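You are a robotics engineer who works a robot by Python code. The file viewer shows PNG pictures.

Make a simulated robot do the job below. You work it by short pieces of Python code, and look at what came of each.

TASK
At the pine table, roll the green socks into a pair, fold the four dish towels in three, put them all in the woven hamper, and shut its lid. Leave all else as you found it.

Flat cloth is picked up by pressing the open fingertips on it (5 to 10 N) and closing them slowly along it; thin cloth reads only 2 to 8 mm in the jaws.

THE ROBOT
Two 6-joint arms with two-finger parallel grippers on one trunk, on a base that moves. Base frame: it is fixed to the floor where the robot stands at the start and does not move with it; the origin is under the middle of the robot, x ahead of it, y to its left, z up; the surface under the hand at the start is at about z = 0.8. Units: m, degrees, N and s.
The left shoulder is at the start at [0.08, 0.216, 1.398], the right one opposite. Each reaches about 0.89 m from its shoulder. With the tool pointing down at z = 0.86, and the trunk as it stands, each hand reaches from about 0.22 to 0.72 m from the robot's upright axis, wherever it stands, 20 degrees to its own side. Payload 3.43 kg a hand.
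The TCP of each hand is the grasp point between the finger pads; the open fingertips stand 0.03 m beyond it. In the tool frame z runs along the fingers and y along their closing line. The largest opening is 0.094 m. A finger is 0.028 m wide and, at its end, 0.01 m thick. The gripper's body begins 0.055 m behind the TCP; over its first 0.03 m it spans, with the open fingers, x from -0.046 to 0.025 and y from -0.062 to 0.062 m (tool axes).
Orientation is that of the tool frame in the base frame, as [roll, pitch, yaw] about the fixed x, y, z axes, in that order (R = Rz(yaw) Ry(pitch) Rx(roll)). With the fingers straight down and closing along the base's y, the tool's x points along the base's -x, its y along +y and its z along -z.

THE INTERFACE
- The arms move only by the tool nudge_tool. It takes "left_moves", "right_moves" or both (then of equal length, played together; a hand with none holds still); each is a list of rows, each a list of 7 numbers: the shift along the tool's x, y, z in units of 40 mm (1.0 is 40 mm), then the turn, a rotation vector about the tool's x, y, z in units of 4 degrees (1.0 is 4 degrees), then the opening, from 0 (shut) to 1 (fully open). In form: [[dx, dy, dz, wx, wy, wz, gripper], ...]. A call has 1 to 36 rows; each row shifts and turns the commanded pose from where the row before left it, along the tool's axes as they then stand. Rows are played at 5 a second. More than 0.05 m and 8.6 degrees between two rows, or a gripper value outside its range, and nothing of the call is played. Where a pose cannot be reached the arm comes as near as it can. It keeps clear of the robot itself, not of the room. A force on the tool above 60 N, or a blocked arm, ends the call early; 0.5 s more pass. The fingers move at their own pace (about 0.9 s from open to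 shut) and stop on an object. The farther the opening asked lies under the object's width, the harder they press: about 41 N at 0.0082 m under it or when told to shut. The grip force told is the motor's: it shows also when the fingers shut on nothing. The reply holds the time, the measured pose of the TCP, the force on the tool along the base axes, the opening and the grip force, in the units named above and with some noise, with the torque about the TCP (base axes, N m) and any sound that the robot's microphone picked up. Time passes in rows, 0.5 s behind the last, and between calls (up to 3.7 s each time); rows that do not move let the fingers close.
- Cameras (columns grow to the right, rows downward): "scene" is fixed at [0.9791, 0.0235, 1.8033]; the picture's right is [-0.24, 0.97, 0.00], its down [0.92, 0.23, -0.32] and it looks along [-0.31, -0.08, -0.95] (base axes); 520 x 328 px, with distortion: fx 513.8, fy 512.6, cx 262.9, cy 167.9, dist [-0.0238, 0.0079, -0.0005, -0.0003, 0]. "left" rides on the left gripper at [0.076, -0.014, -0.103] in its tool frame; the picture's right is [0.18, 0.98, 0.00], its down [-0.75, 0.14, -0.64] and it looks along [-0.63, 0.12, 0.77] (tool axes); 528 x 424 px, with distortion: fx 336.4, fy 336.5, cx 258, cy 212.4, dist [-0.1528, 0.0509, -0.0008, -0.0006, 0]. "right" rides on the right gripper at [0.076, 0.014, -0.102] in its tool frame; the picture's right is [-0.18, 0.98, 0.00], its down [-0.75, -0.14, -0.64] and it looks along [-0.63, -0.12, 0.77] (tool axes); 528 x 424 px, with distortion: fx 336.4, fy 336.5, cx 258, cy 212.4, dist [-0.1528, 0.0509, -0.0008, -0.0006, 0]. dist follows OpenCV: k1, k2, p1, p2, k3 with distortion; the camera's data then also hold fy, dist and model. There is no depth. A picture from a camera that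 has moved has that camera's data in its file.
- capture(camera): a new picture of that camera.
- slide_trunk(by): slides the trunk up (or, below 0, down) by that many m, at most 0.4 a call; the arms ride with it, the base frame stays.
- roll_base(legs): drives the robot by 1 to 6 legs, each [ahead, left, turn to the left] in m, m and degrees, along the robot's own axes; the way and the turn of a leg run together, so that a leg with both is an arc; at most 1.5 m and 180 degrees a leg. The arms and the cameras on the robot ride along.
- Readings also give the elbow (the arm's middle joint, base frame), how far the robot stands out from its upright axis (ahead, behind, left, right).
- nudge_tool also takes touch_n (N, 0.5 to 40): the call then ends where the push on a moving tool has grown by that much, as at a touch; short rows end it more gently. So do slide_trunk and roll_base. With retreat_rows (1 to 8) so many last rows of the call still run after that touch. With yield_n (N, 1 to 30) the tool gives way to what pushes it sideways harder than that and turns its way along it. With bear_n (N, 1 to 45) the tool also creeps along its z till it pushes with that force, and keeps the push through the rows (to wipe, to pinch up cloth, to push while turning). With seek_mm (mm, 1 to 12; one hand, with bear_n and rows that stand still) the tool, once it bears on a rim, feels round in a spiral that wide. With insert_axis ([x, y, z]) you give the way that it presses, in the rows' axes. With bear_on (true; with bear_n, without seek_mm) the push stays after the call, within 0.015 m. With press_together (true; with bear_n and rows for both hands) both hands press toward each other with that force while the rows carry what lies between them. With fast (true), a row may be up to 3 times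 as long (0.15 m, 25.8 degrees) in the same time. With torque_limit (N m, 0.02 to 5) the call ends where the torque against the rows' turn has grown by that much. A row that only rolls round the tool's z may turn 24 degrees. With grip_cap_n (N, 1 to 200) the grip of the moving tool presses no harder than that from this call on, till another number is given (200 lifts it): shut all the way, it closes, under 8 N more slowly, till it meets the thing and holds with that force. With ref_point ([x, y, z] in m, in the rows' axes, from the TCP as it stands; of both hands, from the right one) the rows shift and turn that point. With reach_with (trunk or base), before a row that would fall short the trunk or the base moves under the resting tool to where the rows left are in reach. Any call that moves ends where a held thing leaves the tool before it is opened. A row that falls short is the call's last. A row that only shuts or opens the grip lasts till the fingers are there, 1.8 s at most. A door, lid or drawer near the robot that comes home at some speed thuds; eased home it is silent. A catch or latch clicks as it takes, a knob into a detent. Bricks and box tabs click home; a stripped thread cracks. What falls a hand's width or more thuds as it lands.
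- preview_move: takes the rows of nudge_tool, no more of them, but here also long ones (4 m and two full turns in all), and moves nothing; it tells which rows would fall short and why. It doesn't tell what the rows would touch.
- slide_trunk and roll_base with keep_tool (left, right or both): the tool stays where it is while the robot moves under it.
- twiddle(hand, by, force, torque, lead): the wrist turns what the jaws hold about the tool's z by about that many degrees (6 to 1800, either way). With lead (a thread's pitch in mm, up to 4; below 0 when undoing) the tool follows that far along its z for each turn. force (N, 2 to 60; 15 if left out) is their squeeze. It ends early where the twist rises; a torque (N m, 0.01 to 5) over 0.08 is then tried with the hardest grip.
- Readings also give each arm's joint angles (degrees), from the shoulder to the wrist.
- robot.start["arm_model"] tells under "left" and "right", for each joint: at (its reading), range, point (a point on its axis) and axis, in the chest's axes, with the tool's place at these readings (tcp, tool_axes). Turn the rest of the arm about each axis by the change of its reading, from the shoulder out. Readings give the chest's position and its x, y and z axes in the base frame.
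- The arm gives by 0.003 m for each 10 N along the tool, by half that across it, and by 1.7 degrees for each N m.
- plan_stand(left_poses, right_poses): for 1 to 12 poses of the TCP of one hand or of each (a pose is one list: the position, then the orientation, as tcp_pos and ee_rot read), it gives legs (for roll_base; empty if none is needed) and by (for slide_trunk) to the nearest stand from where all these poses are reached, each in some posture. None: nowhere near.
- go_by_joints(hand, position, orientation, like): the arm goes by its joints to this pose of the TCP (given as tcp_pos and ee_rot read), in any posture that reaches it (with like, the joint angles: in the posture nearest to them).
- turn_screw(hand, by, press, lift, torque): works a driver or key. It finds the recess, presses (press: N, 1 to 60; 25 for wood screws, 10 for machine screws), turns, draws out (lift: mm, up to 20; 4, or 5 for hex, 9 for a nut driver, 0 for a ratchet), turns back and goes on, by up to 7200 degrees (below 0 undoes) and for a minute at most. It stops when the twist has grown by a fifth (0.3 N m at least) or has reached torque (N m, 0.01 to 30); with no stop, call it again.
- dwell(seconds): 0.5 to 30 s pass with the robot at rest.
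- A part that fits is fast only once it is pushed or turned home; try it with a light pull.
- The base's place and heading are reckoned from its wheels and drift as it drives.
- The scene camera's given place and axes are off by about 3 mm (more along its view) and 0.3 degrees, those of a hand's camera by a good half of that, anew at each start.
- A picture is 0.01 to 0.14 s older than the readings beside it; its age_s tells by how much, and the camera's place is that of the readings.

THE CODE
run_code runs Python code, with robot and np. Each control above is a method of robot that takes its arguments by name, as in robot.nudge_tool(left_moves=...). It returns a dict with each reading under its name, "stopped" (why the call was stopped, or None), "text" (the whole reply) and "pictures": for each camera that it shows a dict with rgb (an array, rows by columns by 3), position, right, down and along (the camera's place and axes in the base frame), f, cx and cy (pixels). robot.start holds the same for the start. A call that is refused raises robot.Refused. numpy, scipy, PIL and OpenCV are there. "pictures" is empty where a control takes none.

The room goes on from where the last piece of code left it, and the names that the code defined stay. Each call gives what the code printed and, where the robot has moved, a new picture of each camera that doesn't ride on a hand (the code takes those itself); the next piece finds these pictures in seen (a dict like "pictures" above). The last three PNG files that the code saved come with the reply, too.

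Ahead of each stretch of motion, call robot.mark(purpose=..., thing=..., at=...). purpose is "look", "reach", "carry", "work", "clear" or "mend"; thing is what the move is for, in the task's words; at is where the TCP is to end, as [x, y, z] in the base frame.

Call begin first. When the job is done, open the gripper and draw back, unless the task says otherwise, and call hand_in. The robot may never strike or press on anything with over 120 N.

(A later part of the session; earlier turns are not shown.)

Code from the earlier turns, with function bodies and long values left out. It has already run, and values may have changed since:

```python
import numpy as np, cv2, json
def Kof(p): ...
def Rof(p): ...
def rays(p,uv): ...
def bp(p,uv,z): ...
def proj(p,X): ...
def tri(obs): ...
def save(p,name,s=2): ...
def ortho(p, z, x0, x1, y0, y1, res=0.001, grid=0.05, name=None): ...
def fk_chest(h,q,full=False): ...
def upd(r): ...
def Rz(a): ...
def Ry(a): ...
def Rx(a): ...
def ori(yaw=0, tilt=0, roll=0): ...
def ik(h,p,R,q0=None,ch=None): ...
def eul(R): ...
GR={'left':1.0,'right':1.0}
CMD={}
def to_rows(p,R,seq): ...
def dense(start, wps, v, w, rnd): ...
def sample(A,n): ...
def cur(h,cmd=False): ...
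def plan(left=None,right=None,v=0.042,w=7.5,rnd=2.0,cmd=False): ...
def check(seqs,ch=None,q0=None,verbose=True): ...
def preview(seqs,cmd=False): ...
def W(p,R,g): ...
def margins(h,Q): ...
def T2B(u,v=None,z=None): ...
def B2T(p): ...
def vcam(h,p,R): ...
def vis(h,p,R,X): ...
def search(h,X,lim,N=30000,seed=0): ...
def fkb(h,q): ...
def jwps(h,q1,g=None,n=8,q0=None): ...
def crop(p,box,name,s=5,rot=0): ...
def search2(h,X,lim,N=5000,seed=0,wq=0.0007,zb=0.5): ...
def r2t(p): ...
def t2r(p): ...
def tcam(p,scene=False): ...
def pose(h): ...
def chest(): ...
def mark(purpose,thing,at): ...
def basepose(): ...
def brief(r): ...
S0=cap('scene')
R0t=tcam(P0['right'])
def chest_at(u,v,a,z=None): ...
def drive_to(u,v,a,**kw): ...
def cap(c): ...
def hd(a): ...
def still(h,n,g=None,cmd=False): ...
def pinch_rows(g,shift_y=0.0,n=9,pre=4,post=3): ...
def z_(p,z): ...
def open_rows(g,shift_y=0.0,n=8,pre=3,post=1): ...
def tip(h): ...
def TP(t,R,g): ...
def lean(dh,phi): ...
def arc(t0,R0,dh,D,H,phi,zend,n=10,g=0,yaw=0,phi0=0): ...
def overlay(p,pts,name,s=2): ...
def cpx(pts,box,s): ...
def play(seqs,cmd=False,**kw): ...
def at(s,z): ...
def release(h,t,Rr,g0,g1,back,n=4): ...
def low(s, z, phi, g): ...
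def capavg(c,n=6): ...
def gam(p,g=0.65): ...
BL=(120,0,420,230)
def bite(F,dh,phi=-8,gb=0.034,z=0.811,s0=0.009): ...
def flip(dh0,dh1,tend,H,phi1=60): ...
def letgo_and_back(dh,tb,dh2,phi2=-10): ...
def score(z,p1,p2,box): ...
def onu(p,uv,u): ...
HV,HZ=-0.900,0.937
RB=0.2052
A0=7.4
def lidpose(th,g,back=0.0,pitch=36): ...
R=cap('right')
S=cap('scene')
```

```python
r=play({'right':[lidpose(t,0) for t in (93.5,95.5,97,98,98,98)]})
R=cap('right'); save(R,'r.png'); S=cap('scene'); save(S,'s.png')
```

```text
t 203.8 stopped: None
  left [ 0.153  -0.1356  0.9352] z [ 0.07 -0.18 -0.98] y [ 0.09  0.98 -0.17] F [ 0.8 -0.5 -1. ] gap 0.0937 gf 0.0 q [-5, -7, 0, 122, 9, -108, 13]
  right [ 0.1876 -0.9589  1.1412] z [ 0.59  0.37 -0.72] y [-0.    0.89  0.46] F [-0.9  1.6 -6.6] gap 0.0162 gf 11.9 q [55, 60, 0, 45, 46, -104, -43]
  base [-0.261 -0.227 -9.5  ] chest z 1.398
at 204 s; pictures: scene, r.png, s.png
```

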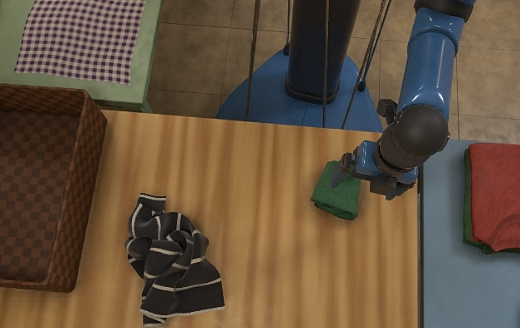

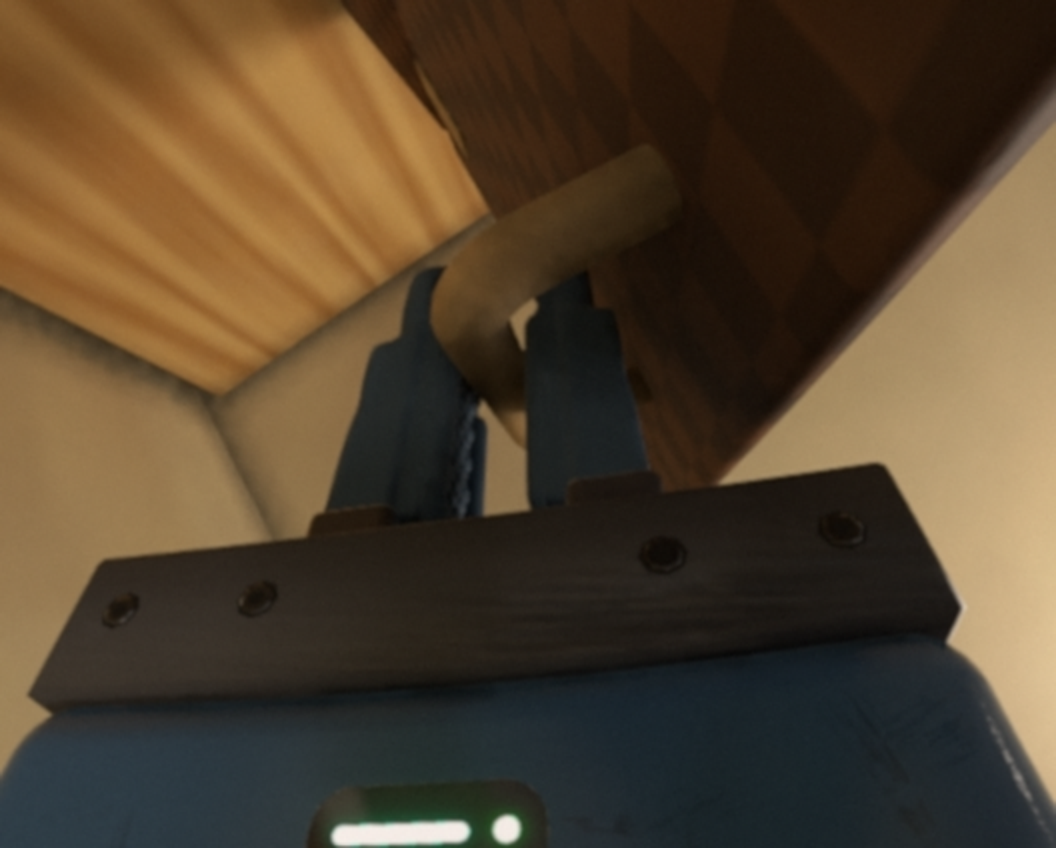

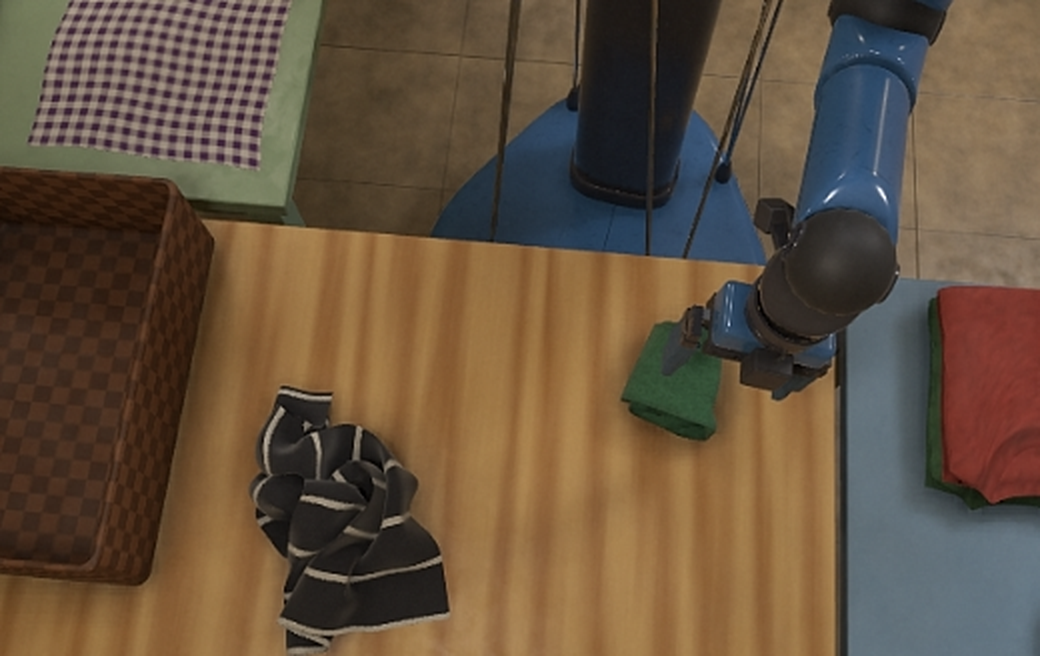

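```python
R8=R
r=play({'right':[lidpose(98,0.22),lidpose(98,0.26),lidpose(99,0.30),lidpose(100,0.34),lidpose(100,0.34)]},grip_cap_n=200)
R=cap('right'); save(R,'r.png')
print(onu(R8,[(650/2,185/2)],0.15),onu(R8,[(465/2,300/2)],0.153))
```

```text
t 205.7 stopped: None
  left [ 0.1527 -0.1353  0.9352] z [ 0.07 -0.18 -0.98] y [ 0.09  0.98 -0.17] F [ 0.7 -0.6 -0.8] gap 0.0937 gf 0.1 q [-5, -7, 0, 122, 9, -108, 13]
  right [ 0.1878 -0.9659  1.1426] z [ 0.59  0.38 -0.71] y [-0.    0.88  0.47] F [1.8 1.6 0.3] gap 0.0322 gf 0.0 q [55, 63, 0, 39, 46, -103, -45]
  base [-0.261 -0.227 -9.5  ] chest z 1.398
[[ 0.15   -0.9278  1.1392]] [[ 0.153  -0.9586  1.1366]]
at 206 s; pictures: scene, r.png
```

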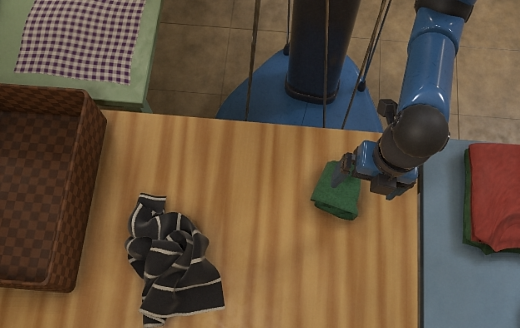

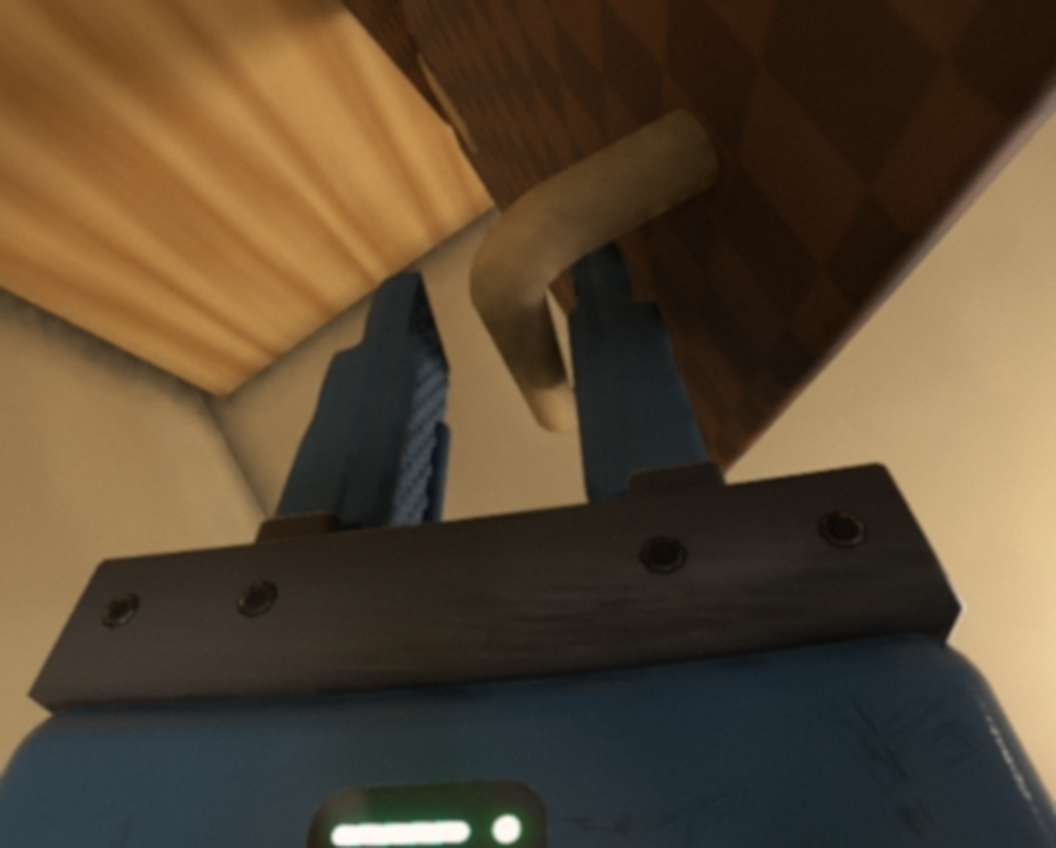

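```python
LID_GRIP=pose('right')
p1=lidpose(100,0.34,0.035); p2=lidpose(100,0.4,0.07)
mark('clear','the hamper lid',p2[0])
sr=[p1,W(p2[0]+[0.0,0.02,0.012],Rx(18)@ori(0,38),0.45),W((0.14,-0.90,1.235),Rx(4)@ori(-5,42),0.5),W((0.11,-0.80,1.20),ori(-15,42),0.5),W((0.09,-0.74,1.10),ori(-15,32),0.5)]
s=plan(right=sr,v=0.035,rnd=1.5); check(s)
for a in s['right']: print(a[0],a[0]+0.03*a[1][:,2])
```

```text
right 13 rows; worst err 0.0024 at 8 qmin [  43.   11.    0.   39.   20. -115.  -45.] qmax [  58.   63.    0.  131.   46. -104.  -21.] end [  43.   11.    0.  131.   20. -113.  -24.]
[ 0.181  -0.9703  1.1506] [ 0.1986 -0.9589  1.1292]
[ 0.1643 -0.9763  1.1731] [ 0.1822 -0.9659  1.1514]
[ 0.1505 -0.9697  1.1977] [ 0.169  -0.962   1.1753]
[ 0.1443 -0.9459  1.215 ] [ 0.1634 -0.9413  1.1923]
[ 0.1412 -0.9147  1.2278] [ 0.1609 -0.9133  1.2052]
[ 0.135  -0.8836  1.2287] [ 0.1549 -0.8846  1.2063]
[ 0.1259 -0.8529  1.2185] [ 0.1457 -0.8554  1.1961]
[ 0.1166 -0.8221  1.2077] [ 0.1362 -0.8262  1.1854]
[ 0.1087 -0.7963  1.1905] [ 0.1277 -0.8013  1.1678]
[ 0.1027 -0.7781  1.1635] [ 0.1207 -0.7829  1.1399]
[ 0.097 -0.761  1.135] [ 0.1138 -0.7655  1.1105]
[ 0.0919 -0.7456  1.1094] [ 0.1076 -0.7498  1.0842]
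[ 0.09 -0.74  1.1 ] [ 0.1054 -0.7441  1.0746]
at 206 s; pictures: none, as the robot has not moved
```

```python
S=capavg('scene',8); crop(gam(S,0.55),(110,180,240,328),'s.png',7)
crop(gam(R2t,0.6),(200,0,380,100),'c1.png',6)
def plane(p,a,b):
    d=rays(p,[a,b]); n=np.cross(d[0],d[1]); n/=np.linalg.norm(n); return n,n@p['position']
b0=np.array([-0.533,-0.1585,0]); b1=np.array([*basepose()[:2],0])
for nm,l0,l1 in [('A',((273,72),(284,0)),((248,120),(259,0))),('B',((349,108),(357,0)),((325,127),(327,0)))]:
    n0,c0=plane(S0,*l0); n1,c1=plane(S,*l1); c1=c1-n1@(b1-b0)
    for z in (0.25,0.8,1.1):
        xy=np.linalg.solve([n0[:2],n1[:2]],[c0-n0[2]*z,c1-n1[2]*z]); print(nm,z,Rz(9.2)[:2,:2]@(xy-b0[:2]))
print('green leg foot',bp(R0t,[(398/2,12/2)],0.0))
print('base outline',[(Rz(9.2)@(x-b0))[:2].round(2) for x in bp(S0,[(238,85),(260,107),(300,113),(365,128),(398,122),(407,80),(243,55)],0.12)])
```

```text
A 0.25 [ 0.1007 -0.1635]
A 0.8 [ 0.0305 -0.1398]
A 1.1 [-0.0078 -0.1269]
B 0.25 [0.2174 0.1194]
B 0.8 [0.0855 0.033 ]
B 1.1 [ 0.0135 -0.0142]
green leg foot [[-0.0391 -0.6246  0.    ]]
base outline [array([ 0.14, -0.29]), array([ 0.21, -0.19]), array([ 0.19, -0.04]), array([0.19, 0.2 ]), array([0.14, 0.31]), array([-0.03,  0.31]), array([ 0.01, -0.3 ])]
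at 206 s; pictures: s.png, c1.png
```

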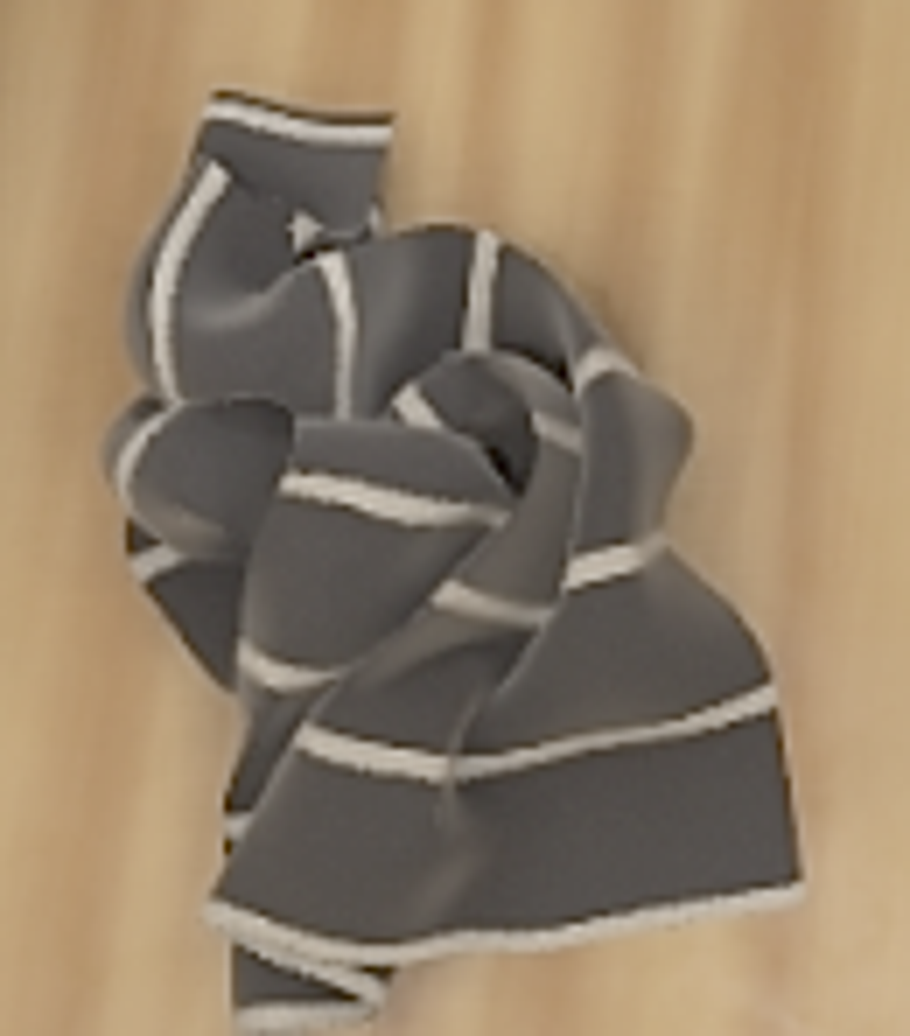

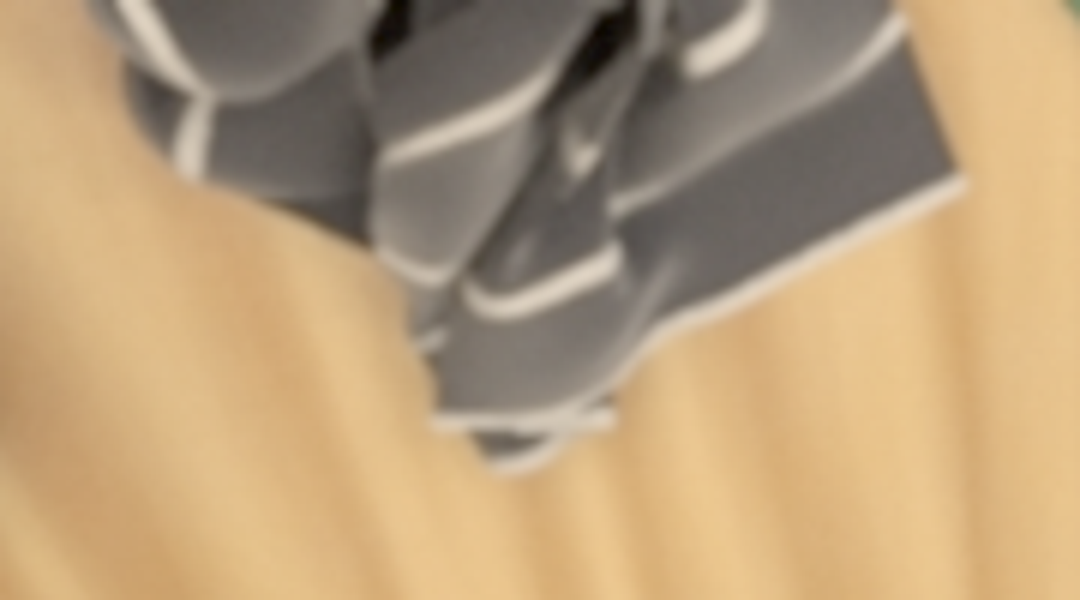

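```python
gc=0.032/0.094
sr=[p1,W(p2[0]+[0.0,0.015,0.02],Rx(18)@ori(0,42),0.45),W((0.15,-0.91,1.262),Rx(4)@ori(-10,52),0.45),W((0.17,-0.80,1.24),ori(-15,50),0.4),W((0.26,-0.64,1.11),ori(-5,28),gc),W((0.34,-0.58,1.04),ori(0,16),gc)]
sl=[W((0.22,-0.2,0.99),ori(0,14),0.6),W((0.33,-0.35,1.0),ori(8,12),gc)]
s=plan(left=sl,right=sr,v=0.04,rnd=1.5); check(s)
print([ (a[0]+0.03*a[1][:,2]).round(3).tolist() for a in s['right'][:9]])
mark('reach','the corners of the black dish towel',sr[-1][0])
k=10
r=play({h:v[:k] for h,v in s.items()},quiet=True); RH=cap('right'); save(RH,'r0.png')
r=play({h:v[k:] for h,v in s.items()})
r=upd(robot.slide_trunk(by=-0.07)); CMD.clear(); brief(r)
L=cap('left'); R=cap('right'); save(gam(L,0.8),'l.png'); save(gam(R,0.8),'r.png')
```

```text
left 19 rows; worst err 0.0000 at 4 qmin [ -28.   -7.    0.   76.   -9. -111.   13.] qmax [  -5.   35.    0.  122.    9. -102.   43.] end [ -28.   35.    0.   76.   -9. -102.   43.]
right 19 rows; worst err 0.0000 at 11 qmin [   5.   24.    0.   39.    4. -111.  -45.] qmax [  58.   63.    0.  124.   48. -104.  -13.] end [   5.   32.    0.   88.    4. -104.  -13.]
[[0.198, -0.959, 1.13], [0.182, -0.967, 1.154], [0.171, -0.968, 1.181], [0.169, -0.956, 1.203], [0.171, -0.936, 1.221], [0.174, -0.914, 1.237], [0.179, -0.883, 1.237], [0.185, -0.847, 1.229], [0.192, -0.813, 1.22]]
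t 210.5 stopped: None
  left [ 0.3304 -0.3496  1.0001] z [ 0.21  0.03 -0.98] y [-0.13  0.99  0.  ] F [-0.9 -0.6 -0.3] gap 0.0328 gf 0.1 q [-28, 35, 0, 76, -9, -102, 42]
  right [ 0.3401 -0.5796  1.039 ] z [ 0.27 -0.   -0.96] y [ 0.  1. -0.] F [ 1.1 -2.6 -0.4] gap 0.0313 gf 0.1 q [5, 32, 0, 88, 4, -104, -13]
  base [-0.261 -0.227 -9.5  ] chest z 1.3981
t 211.9 stopped: None
  left [ 0.3305 -0.3501  0.9305] z [ 0.21  0.03 -0.98] y [-0.14  0.99  0.  ] F [ 1.7 -2.2  0.3] gap 0.0328 gf 0.1 q [-28, 35, 0, 76, -9, -102, 43]
  right [ 0.3406 -0.5802  0.97  ] z [ 0.28 -0.   -0.96] y [ 0.  1. -0.] F [-0.7 -0.6 -1.5] gap 0.0313 gf 0.0 q [5, 32, 0, 88, 4, -104, -13]
  base [-0.261 -0.227 -9.5  ] chest z 1.328
at 212 s; pictures: scene, r0.png, l.png, r.png
```

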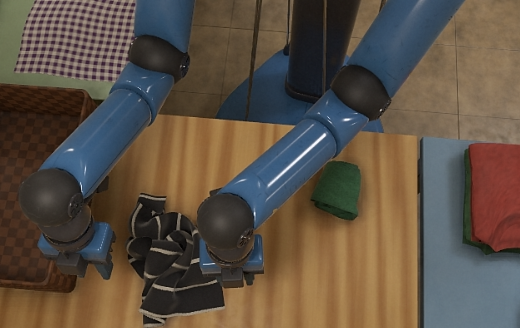

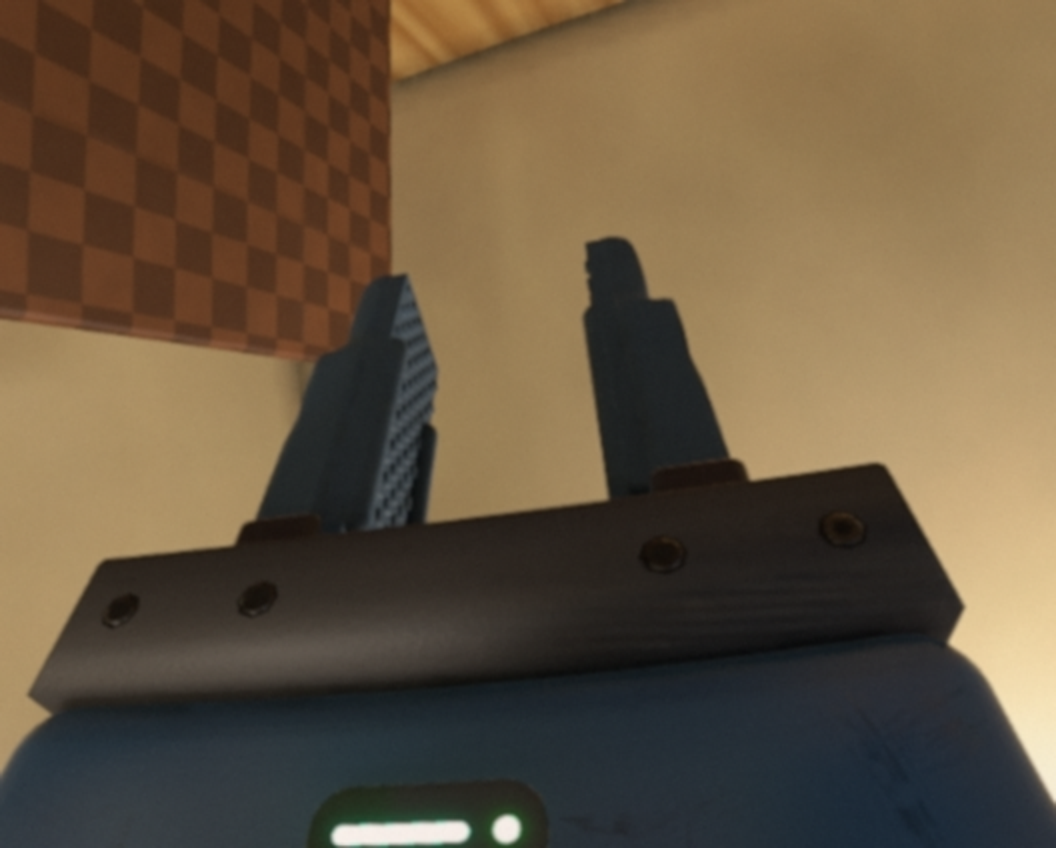

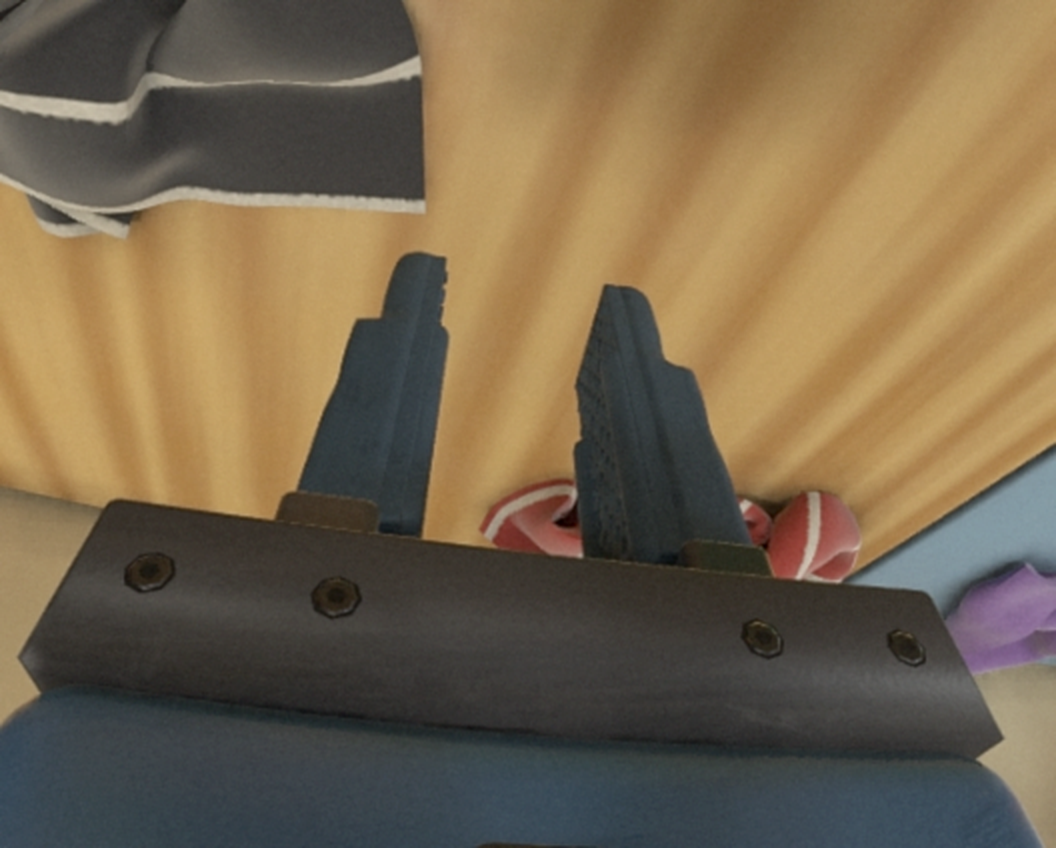

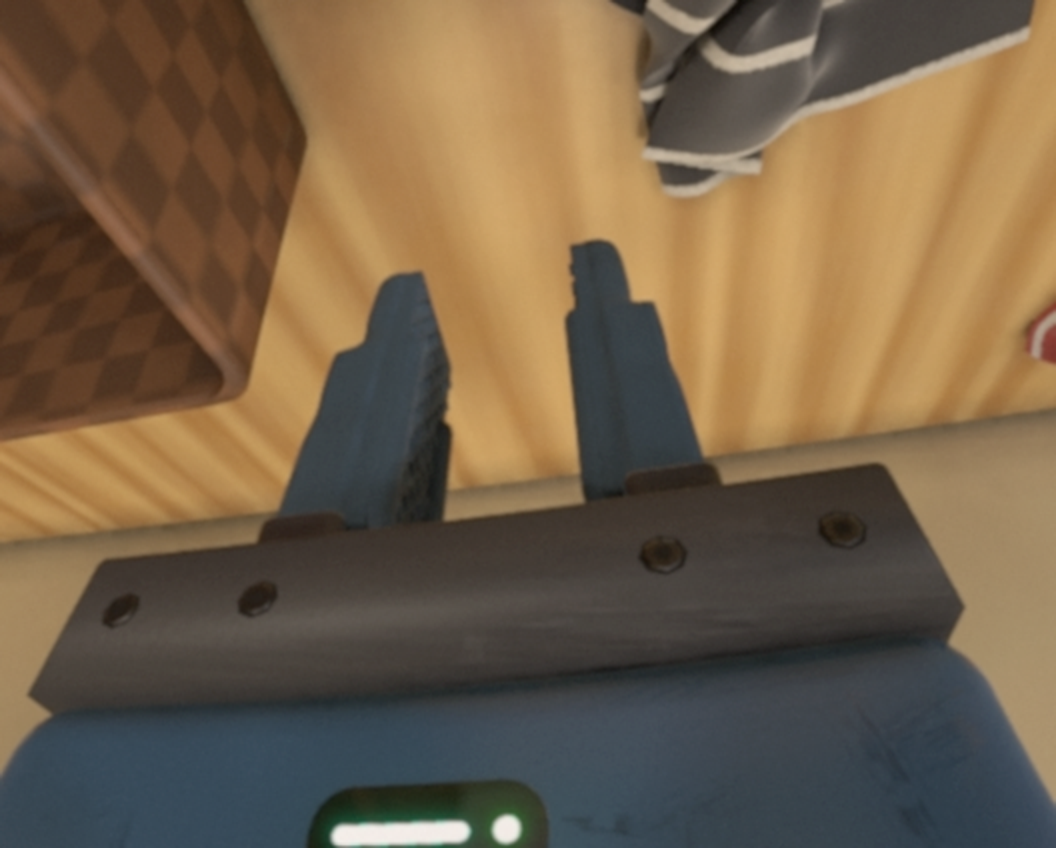

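```python
print(tri([(L,(425/2,212/2)),(R,(1029/2,38/2))]))
print(bp(L,np.array([(425,212),(220,207),(421,62)])/2,0.803))
print(tri([(L,(127/2,236/2)),(R,(761/2,172/2))]),tri([(L,(55/2,236/2)),(R,(675/2,196/2))]))
def lowest(R,g):
    # drop of the lowest fingertip corner under the tip centre
    return abs(R[2,0])*0.012+abs(R[2,1])*(g/2+0.01)
ZT=0.8005
def corner_pose(c,e,n,along=0.024,inset=0.012,tilt=0,yaw=None,z=ZT+0.003,g=0.032):
    # c corner, e unit along the edge to be held, n unit into the cloth
    e=np.array([e[0],e[1],0.]); e/=np.linalg.norm(e); n=np.array([n[0],n[1],0.]); n=n-(n@e)*e; n/=np.linalg.norm(n)
    a=np.degrees(np.arctan2(e[1],e[0]))+90
    if yaw is not None: a=yaw+((a-yaw+90)%180-90)
    R=ori(a,tilt); t=z_(np.array([c[0],c[1],0])+along*e+inset*n,z+lowest(R,0)-0.01*abs(R[2,1]))
    return t,R
A=bp(L,np.array([(425,212),(220,207),(421,62)])/2,0.803)
tA,RA=corner_pose(A[0],A[1]-A[0],A[2]-A[0],tilt=12,yaw=0); print(tA,RA)
s=plan(left=[TP(tA-0.04*RA[:,2],RA,gc),TP(tA+[0,0,0.003],RA,gc)],v=0.025,rnd=1.5); check(s)
```

```text
(array([ 0.3889, -0.3712,  0.7963]), [0.002299599493281099, 0.0022995994932810096])
[[ 0.3869 -0.3711  0.803 ]
 [ 0.4096 -0.4466  0.803 ]
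 [ 0.3326 -0.3852  0.803 ]]
(array([ 0.4257, -0.4806,  0.8102]), [0.0025732047095103593, 0.0025732047095102747]) (array([ 0.4408, -0.5155,  0.8017]), [0.004414431420811902, 0.004414431420811786])
[ 0.3824 -0.3975  0.806 ] [[-0.9368 -0.2877  0.1991]
 [-0.2814  0.9577  0.0598]
 [-0.2079  0.     -0.9781]]
left 7 rows; worst err 0.0000 at 1 qmin [ -30.   36.    0.   17.  -11. -101.   44.] qmax [-28.  57.   0.  74.  -9. -68.  59.] end [-29.  57.   0.  17. -11. -68.  59.]
at 212 s; pictures: none, as the robot has not moved
```

```python
def pinch(hands,g=0.032,shift={},bear=7,pre=4):
    mv={}
    for h in hands:
        gs=list(np.linspace(g,0.012,6)[1:])+[0]*4; sh=shift.get(h,0)
        mv[h+'_moves']=[[0,0,0,0,0,0,g/0.094]]*pre+[[0,(sh/6/0.04 if i<6 else 0),0,0,0,0,x/0.094] for i,x in enumerate(gs)]
    r=upd(robot.nudge_tool(**mv,bear_n=bear))
    for h in hands: GR[h]=0; CMD.pop(h,None)
    brief(r); return r
tA,RA=corner_pose(A[0],A[1]-A[0],A[2]-A[0],tilt=20,yaw=0,along=0.025,inset=0.006); print(tA)
s=plan(left=[TP(tA-0.04*RA[:,2],RA,gc),TP(tA+[0,0,0.002],RA,gc)],v=0.025,rnd=1.5)
mark('reach','a corner of the black dish towel',s['left'][-1][0])
r=play(s); L=cap('left'); crop(gam(L,0.8),BL,'l0.png',3)
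r=pinch(['left']); print(tip('left'))
L=cap('left'); crop(gam(L,0.8),BL,'l.png',3)
```

```text
[ 0.3884 -0.3967  0.8076]
t 213.6 stopped: None
  left [ 0.3783 -0.4001  0.8378] z [ 0.33  0.1  -0.94] y [-0.29  0.96 -0.  ] F [ 0.8 -1.3  1.5] gap 0.0328 gf 0.0 q [-31, 49, 0, 32, -18, -70, 62]
  right [ 0.3405 -0.5801  0.9692] z [ 0.28 -0.   -0.96] y [ 0.  1. -0.] F [ 0.1 -0.1 -1.5] gap 0.0313 gf 0.1 q [5, 32, 0, 88, 4, -104, -13]
  base [-0.261 -0.227 -9.5  ] chest z 1.3281
t 217.5 stopped: None
  left [ 0.3809 -0.3993  0.8349] z [ 0.33  0.09 -0.94] y [-0.28  0.96 -0.01] F [ 0.2 -0.7  7.1] gap 0.0 gf 32.0 q [-31, 50, 0, 29, -18, -69, 62]
  right [ 0.34   -0.58    0.9696] z [ 0.28 -0.   -0.96] y [ 0.  1. -0.] F [ 0.5  0.4 -0.5] gap 0.0313 gf 0.1 q [5, 32, 0, 88, 4, -104, -13]
  base [-0.261 -0.227 -9.5  ] chest z 1.328
[ 0.3909 -0.3966  0.8067]
at 218 s; pictures: scene, l0.png, l.png
```

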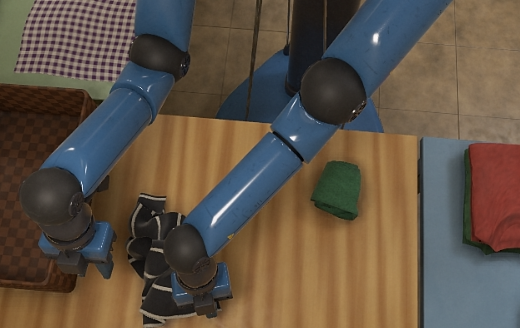

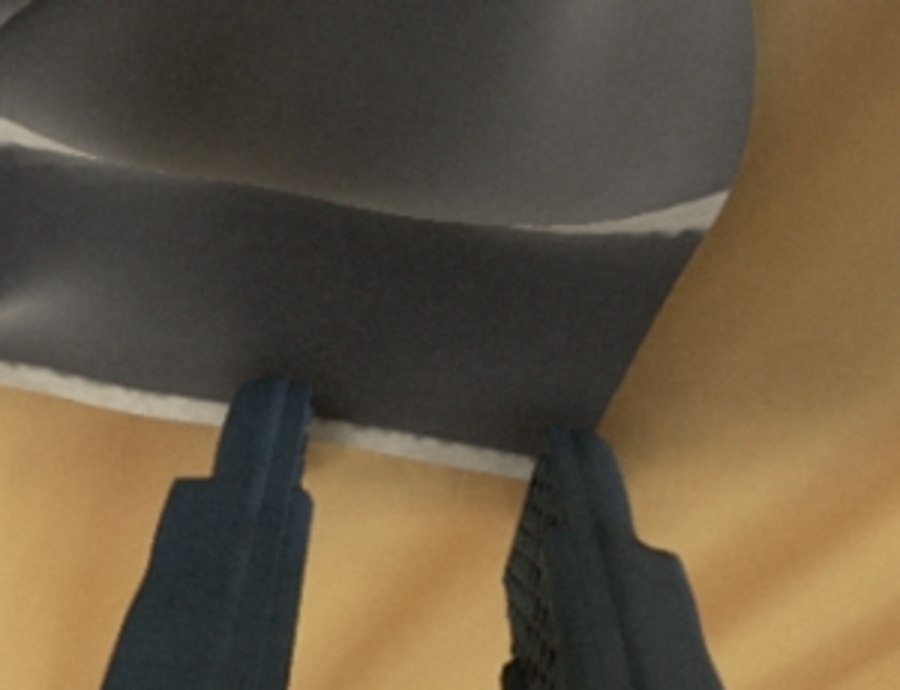

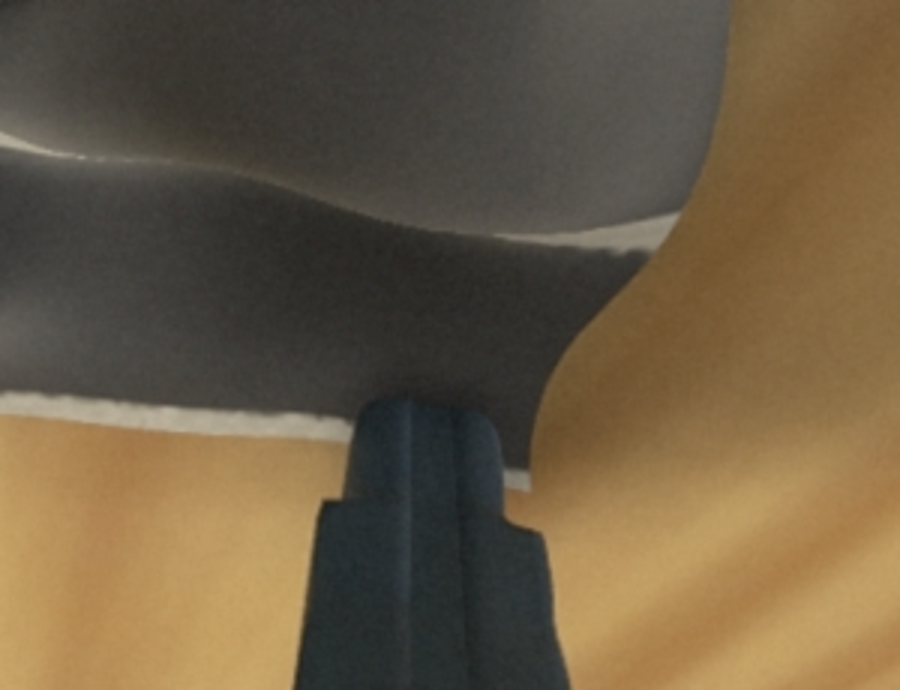

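```python
A2=bp(L,cpx([(530,490),(100,425),(560,370)],BL,3),0.803); print(A2)
gc=0.054/0.094
tA,RA=corner_pose(A2[0],A[1]-A[0],A[2]-A[0],tilt=10,yaw=0,along=0.038,inset=0.015); print(tA)
t=tip('left'); Rl=pose('left')[1]
s=plan(left=[TP(t+[0,0,0.008],Rl,0),TP(tA+[0,0,0.012],RA,gc),TP(tA+[0,0,0.002],RA,gc)],v=0.012,rnd=1); check(s)
mark('mend','a corner of the black dish towel',s['left'][-1][0])
r=play(s); L=cap('left'); crop(gam(L,0.8),BL,'l0.png',3)
def pinch(hands,g=0.054,shift={},bear=8,pre=4,n=8):
    mv={}
    for h in hands:
        gs=list(np.linspace(g,0.012,n+1)[1:])+[0]*4; sh=shift.get(h,0)
        mv[h+'_moves']=[[0,0,0,0,0,0,g/0.094]]*pre+[[0,(sh/(n+1)/0.04 if i<=n else 0),0,0,0,0,x/0.094] for i,x in enumerate(gs)]
    r=upd(robot.nudge_tool(**mv,bear_n=bear))
    for h in hands: GR[h]=0; CMD.pop(h,None)
    brief(r); return r
r=pinch(['left']); print(tip('left'))
L=cap('left'); crop(gam(L,0.8),BL,'l.png',3)
```

```text
[[ 0.3902 -0.3761  0.803 ]
 [ 0.4108 -0.4412  0.803 ]
 [ 0.3658 -0.3865  0.803 ]]
[ 0.3868 -0.4168  0.8056]
left 5 rows; worst err 0.0137 at 4 qmin [-31.  50.   0.  12. -17. -70.  59.] qmax [-30.  60.   0.  31.  -9. -64.  61.] end [-30.  59.   0.  12.  -9. -64.  59.]
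left hand would fall short: row 3, 4 (row 3: the arm is stretched; short by 0.007 m and 4.0 degrees; the last pose is in reach with the trunk moved by -0.05 m; with reach_with the robot looks for a place from which the rows are in reach)
Traceback (most recent call last):
  File "code76", line 8, in <module>
    r=play(s); L=cap('left'); crop(gam(L,0.8),BL,'l0.png',3)
  File "code38", line 6, in play
    if 'every row is in reach' not in t and not kw.get('force'): print(t); raise RuntimeError('preview')
                                                                           ^^^^^^^^^^^^^^^^^^^^^^^^^^^^^
RuntimeError: preview
at 218 s; pictures: scene
```

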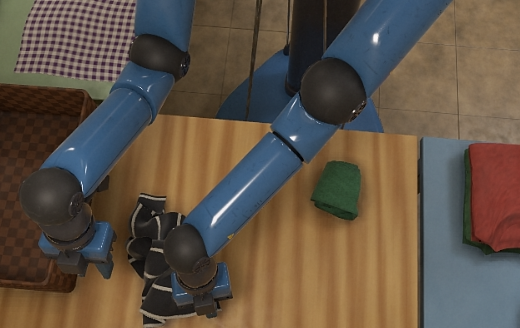

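```python
tA,RA=corner_pose(A2[0],A[1]-A[0],A[2]-A[0],tilt=20,yaw=0,along=0.038,inset=0.012); print(tA)
s=plan(left=[TP(t+[0,0,0.008],Rl,0),TP(tA+[0,0,0.012],RA,gc),TP(tA+[0,0,0.002],RA,gc)],v=0.012,rnd=1); check(s)
r=play(s); L=cap('left'); crop(gam(L,0.8),BL,'l0.png',3)
def pinch(hands,g=0.054,shift={},bear=8,pre=4,n=8):
    mv={}
    for h in hands:
        gs=list(np.linspace(g,0.012,n+1)[1:])+[0]*4; sh=shift.get(h,0)
        mv[h+'_moves']=[[0,0,0,0,0,0,g/0.094]]*pre+[[0,(sh/(n+1)/0.04 if i<=n else 0),0,0,0,0,x/0.094] for i,x in enumerate(gs)]
    r=upd(robot.nudge_tool(**mv,bear_n=bear))
    for h in hands: GR[h]=0; CMD.pop(h,None)
    brief(r); return r
r=pinch(['left']); print(tip('left'))
L=cap('left'); crop(gam(L,0.8),BL,'l.png',3)
```

```text
[ 0.3897 -0.416   0.8076]
left 5 rows; worst err 0.0029 at 4 qmin [-32.  49.   0.  12. -19. -70.  61.] qmax [-31.  59.   0.  31. -18. -61.  66.] end [-32.  58.   0.  12. -19. -61.  66.]
left hand would fall short: row 4 (row 4: the arm is stretched; short by 0.003 m and 0.0 degrees; the last pose is in reach with the trunk moved by -0.05 m; with reach_with the robot looks for a place from which the rows are in reach)
Traceback (most recent call last):
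  File "code77", line 4, in <module>
    r=play(s); L=cap('left'); crop(gam(L,0.8),BL,'l0.png',3)
  File "code38", line 6, in play
    if 'every row is in reach' not in t and not kw.get('force'): print(t); raise RuntimeError('preview')
                                                                           ^^^^^^^^^^^^^^^^^^^^^^^^^^^^^
RuntimeError: preview
at 218 s; pictures: scene
```

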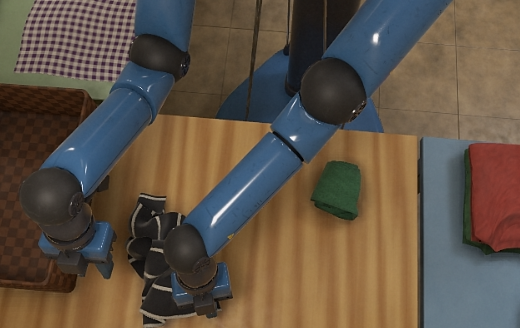

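```python
tA,RA=corner_pose(A2[0],A[1]-A[0],A[2]-A[0],tilt=12,yaw=0,along=0.038,inset=0.014); print(tA)
s=plan(left=[TP(t+[0,0,0.012],Rl,0),TP(tA+[0,0,0.074],RA,gc)],v=0.025,rnd=1); check(s)
mark('mend','a corner of the black dish towel',tA+[0,0,0.03])
r=play(s,quiet=True)
r=upd(robot.slide_trunk(by=-0.07)); CMD.clear(); brief(r)
L=cap('left'); crop(gam(L,0.8),BL,'l0.png',3)
r=pinch(['left'],pre=5) if False else None
def pinch(hands,g=0.054,shift={},bear=8,pre=4,n=8):
    mv={}
    for h in hands:
        gs=list(np.linspace(g,0.012,n+1)[1:])+[0]*4; sh=shift.get(h,0)
        mv[h+'_moves']=[[0,0,0,0,0,0,g/0.094]]*pre+[[0,(sh/(n+1)/0.04 if i<=n else 0),0,0,0,0,x/0.094] for i,x in enumerate(gs)]
    r=upd(robot.nudge_tool(**mv,bear_n=bear))
    for h in hands: GR[h]=0; CMD.pop(h,None)
    brief(r); return r
r=pinch(['left'],pre=6); print(tip('left'))
L=cap('left'); crop(gam(L,0.8),BL,'l.png',3)
```

```text
[ 0.3878 -0.4166  0.806 ]
left 5 rows; worst err 0.0000 at 0 qmin [-31.  49.   0.  32. -17. -82.  57.] qmax [-30.  55.   0.  35. -10. -71.  61.] end [-30.  55.   0.  34. -10. -82.  57.]
t 220.4 stopped: None
  left [ 0.3821 -0.4181  0.8359] z [ 0.2   0.06 -0.98] y [-0.29  0.96  0.  ] F [ 1.4 -1.3  0.3] gap 0.0542 gf 0.0 q [-30, 55, 0, 33, -10, -82, 57]
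  right [ 0.3409 -0.5801  0.9002] z [ 0.28 -0.   -0.96] y [ 0.  1. -0.] F [-0.1 -0.7  0.3] gap 0.0313 gf 0.0 q [5, 32, 0, 88, 4, -104, -13]
  base [-0.261 -0.227 -9.5  ] chest z 1.258
t 229.3 stopped: None
  left [ 0.3836 -0.4191  0.8355] z [ 0.2   0.06 -0.98] y [-0.29  0.96 -0.  ] F [ 0.8 -0.3  8.3] gap 0.0078 gf 17.7 q [-30, 56, 0, 31, -10, -80, 57]
  right [ 0.3396 -0.5797  0.9004] z [ 0.28 -0.   -0.96] y [ 0.  1. -0.] F [ 0.7 -0.1 -1.6] gap 0.0313 gf 0.0 q [5, 32, 0, 88, 4, -104, -13]
  base [-0.261 -0.227 -9.5  ] chest z 1.2581
[ 0.3896 -0.4174  0.8062]
at 229 s; pictures: scene, l0.png, l.png
```

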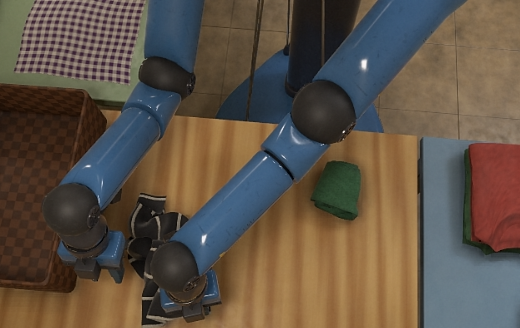

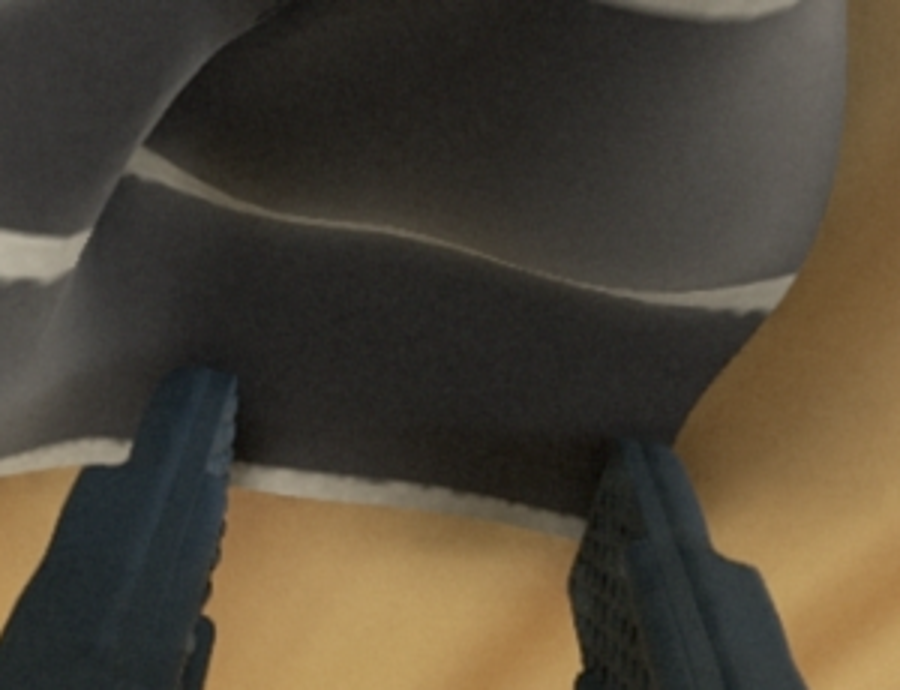

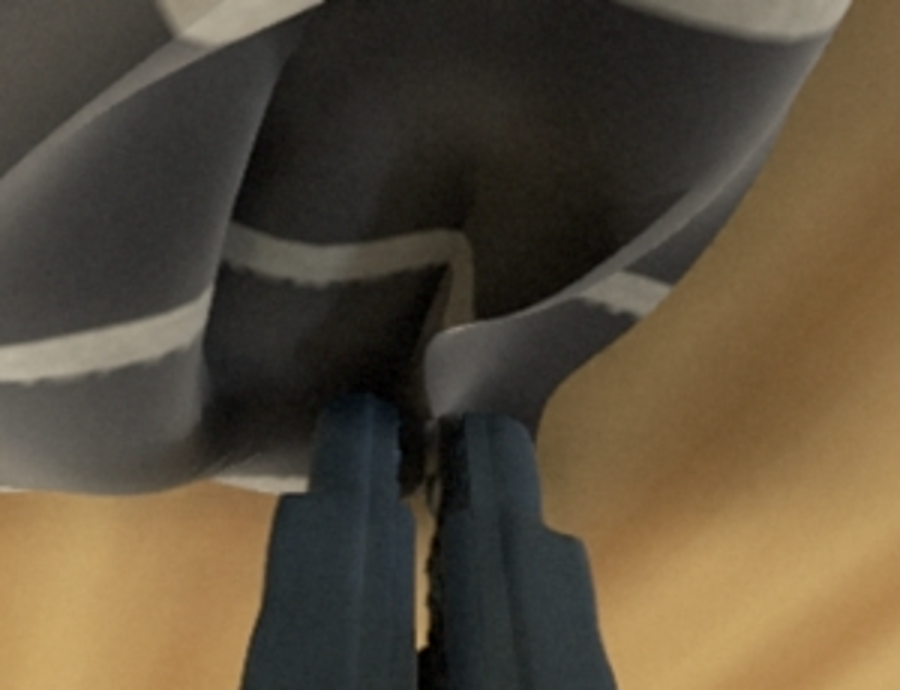

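```python
t=tip('left'); Rl=pose('left')[1]
s=plan(left=[TP(t+[0,0,0.02],Rl,0),TP((0.38,-0.37,0.885),ori(12,18),0),TP((0.375,-0.33,0.90),ori(8,20),0)],right=[W((0.335,-0.575,0.94),ori(8,16),gc)],v=0.02,rnd=1.5)
s={'left':still('left',2,0)+s['left'],'right':still('right',2)+s['right']}
mark('work','spread the black dish towel',s['left'][-1][0])
r=play(s)
L=cap('left'); R=cap('right'); S=capavg('scene',3); save(gam(L,0.8),'l.png'); save(gam(R,0.8),'r.png'); crop(gam(S,0.6),(100,170,300,328),'s.png',5)
```

```text
t 232.0 stopped: None
  left [ 0.3641 -0.3297  0.9225] z [ 0.33  0.05 -0.94] y [-0.14  0.99  0.  ] F [ 2.5 -3.6 -0.9] gap 0.0026 gf 41.1 q [-26, 37, 0, 82, -14, -104, 38]
  right [ 0.3359 -0.5758  0.9387] z [ 0.27  0.04 -0.96] y [-0.14  0.99 -0.  ] F [ 0.3 -0.1 -1.2] gap 0.0534 gf 0.0 q [6, 34, 0, 91, 6, -111, -20]
  base [-0.261 -0.227 -9.5  ] chest z 1.2581
at 232 s; pictures: scene, l.png, r.png, s.png
```

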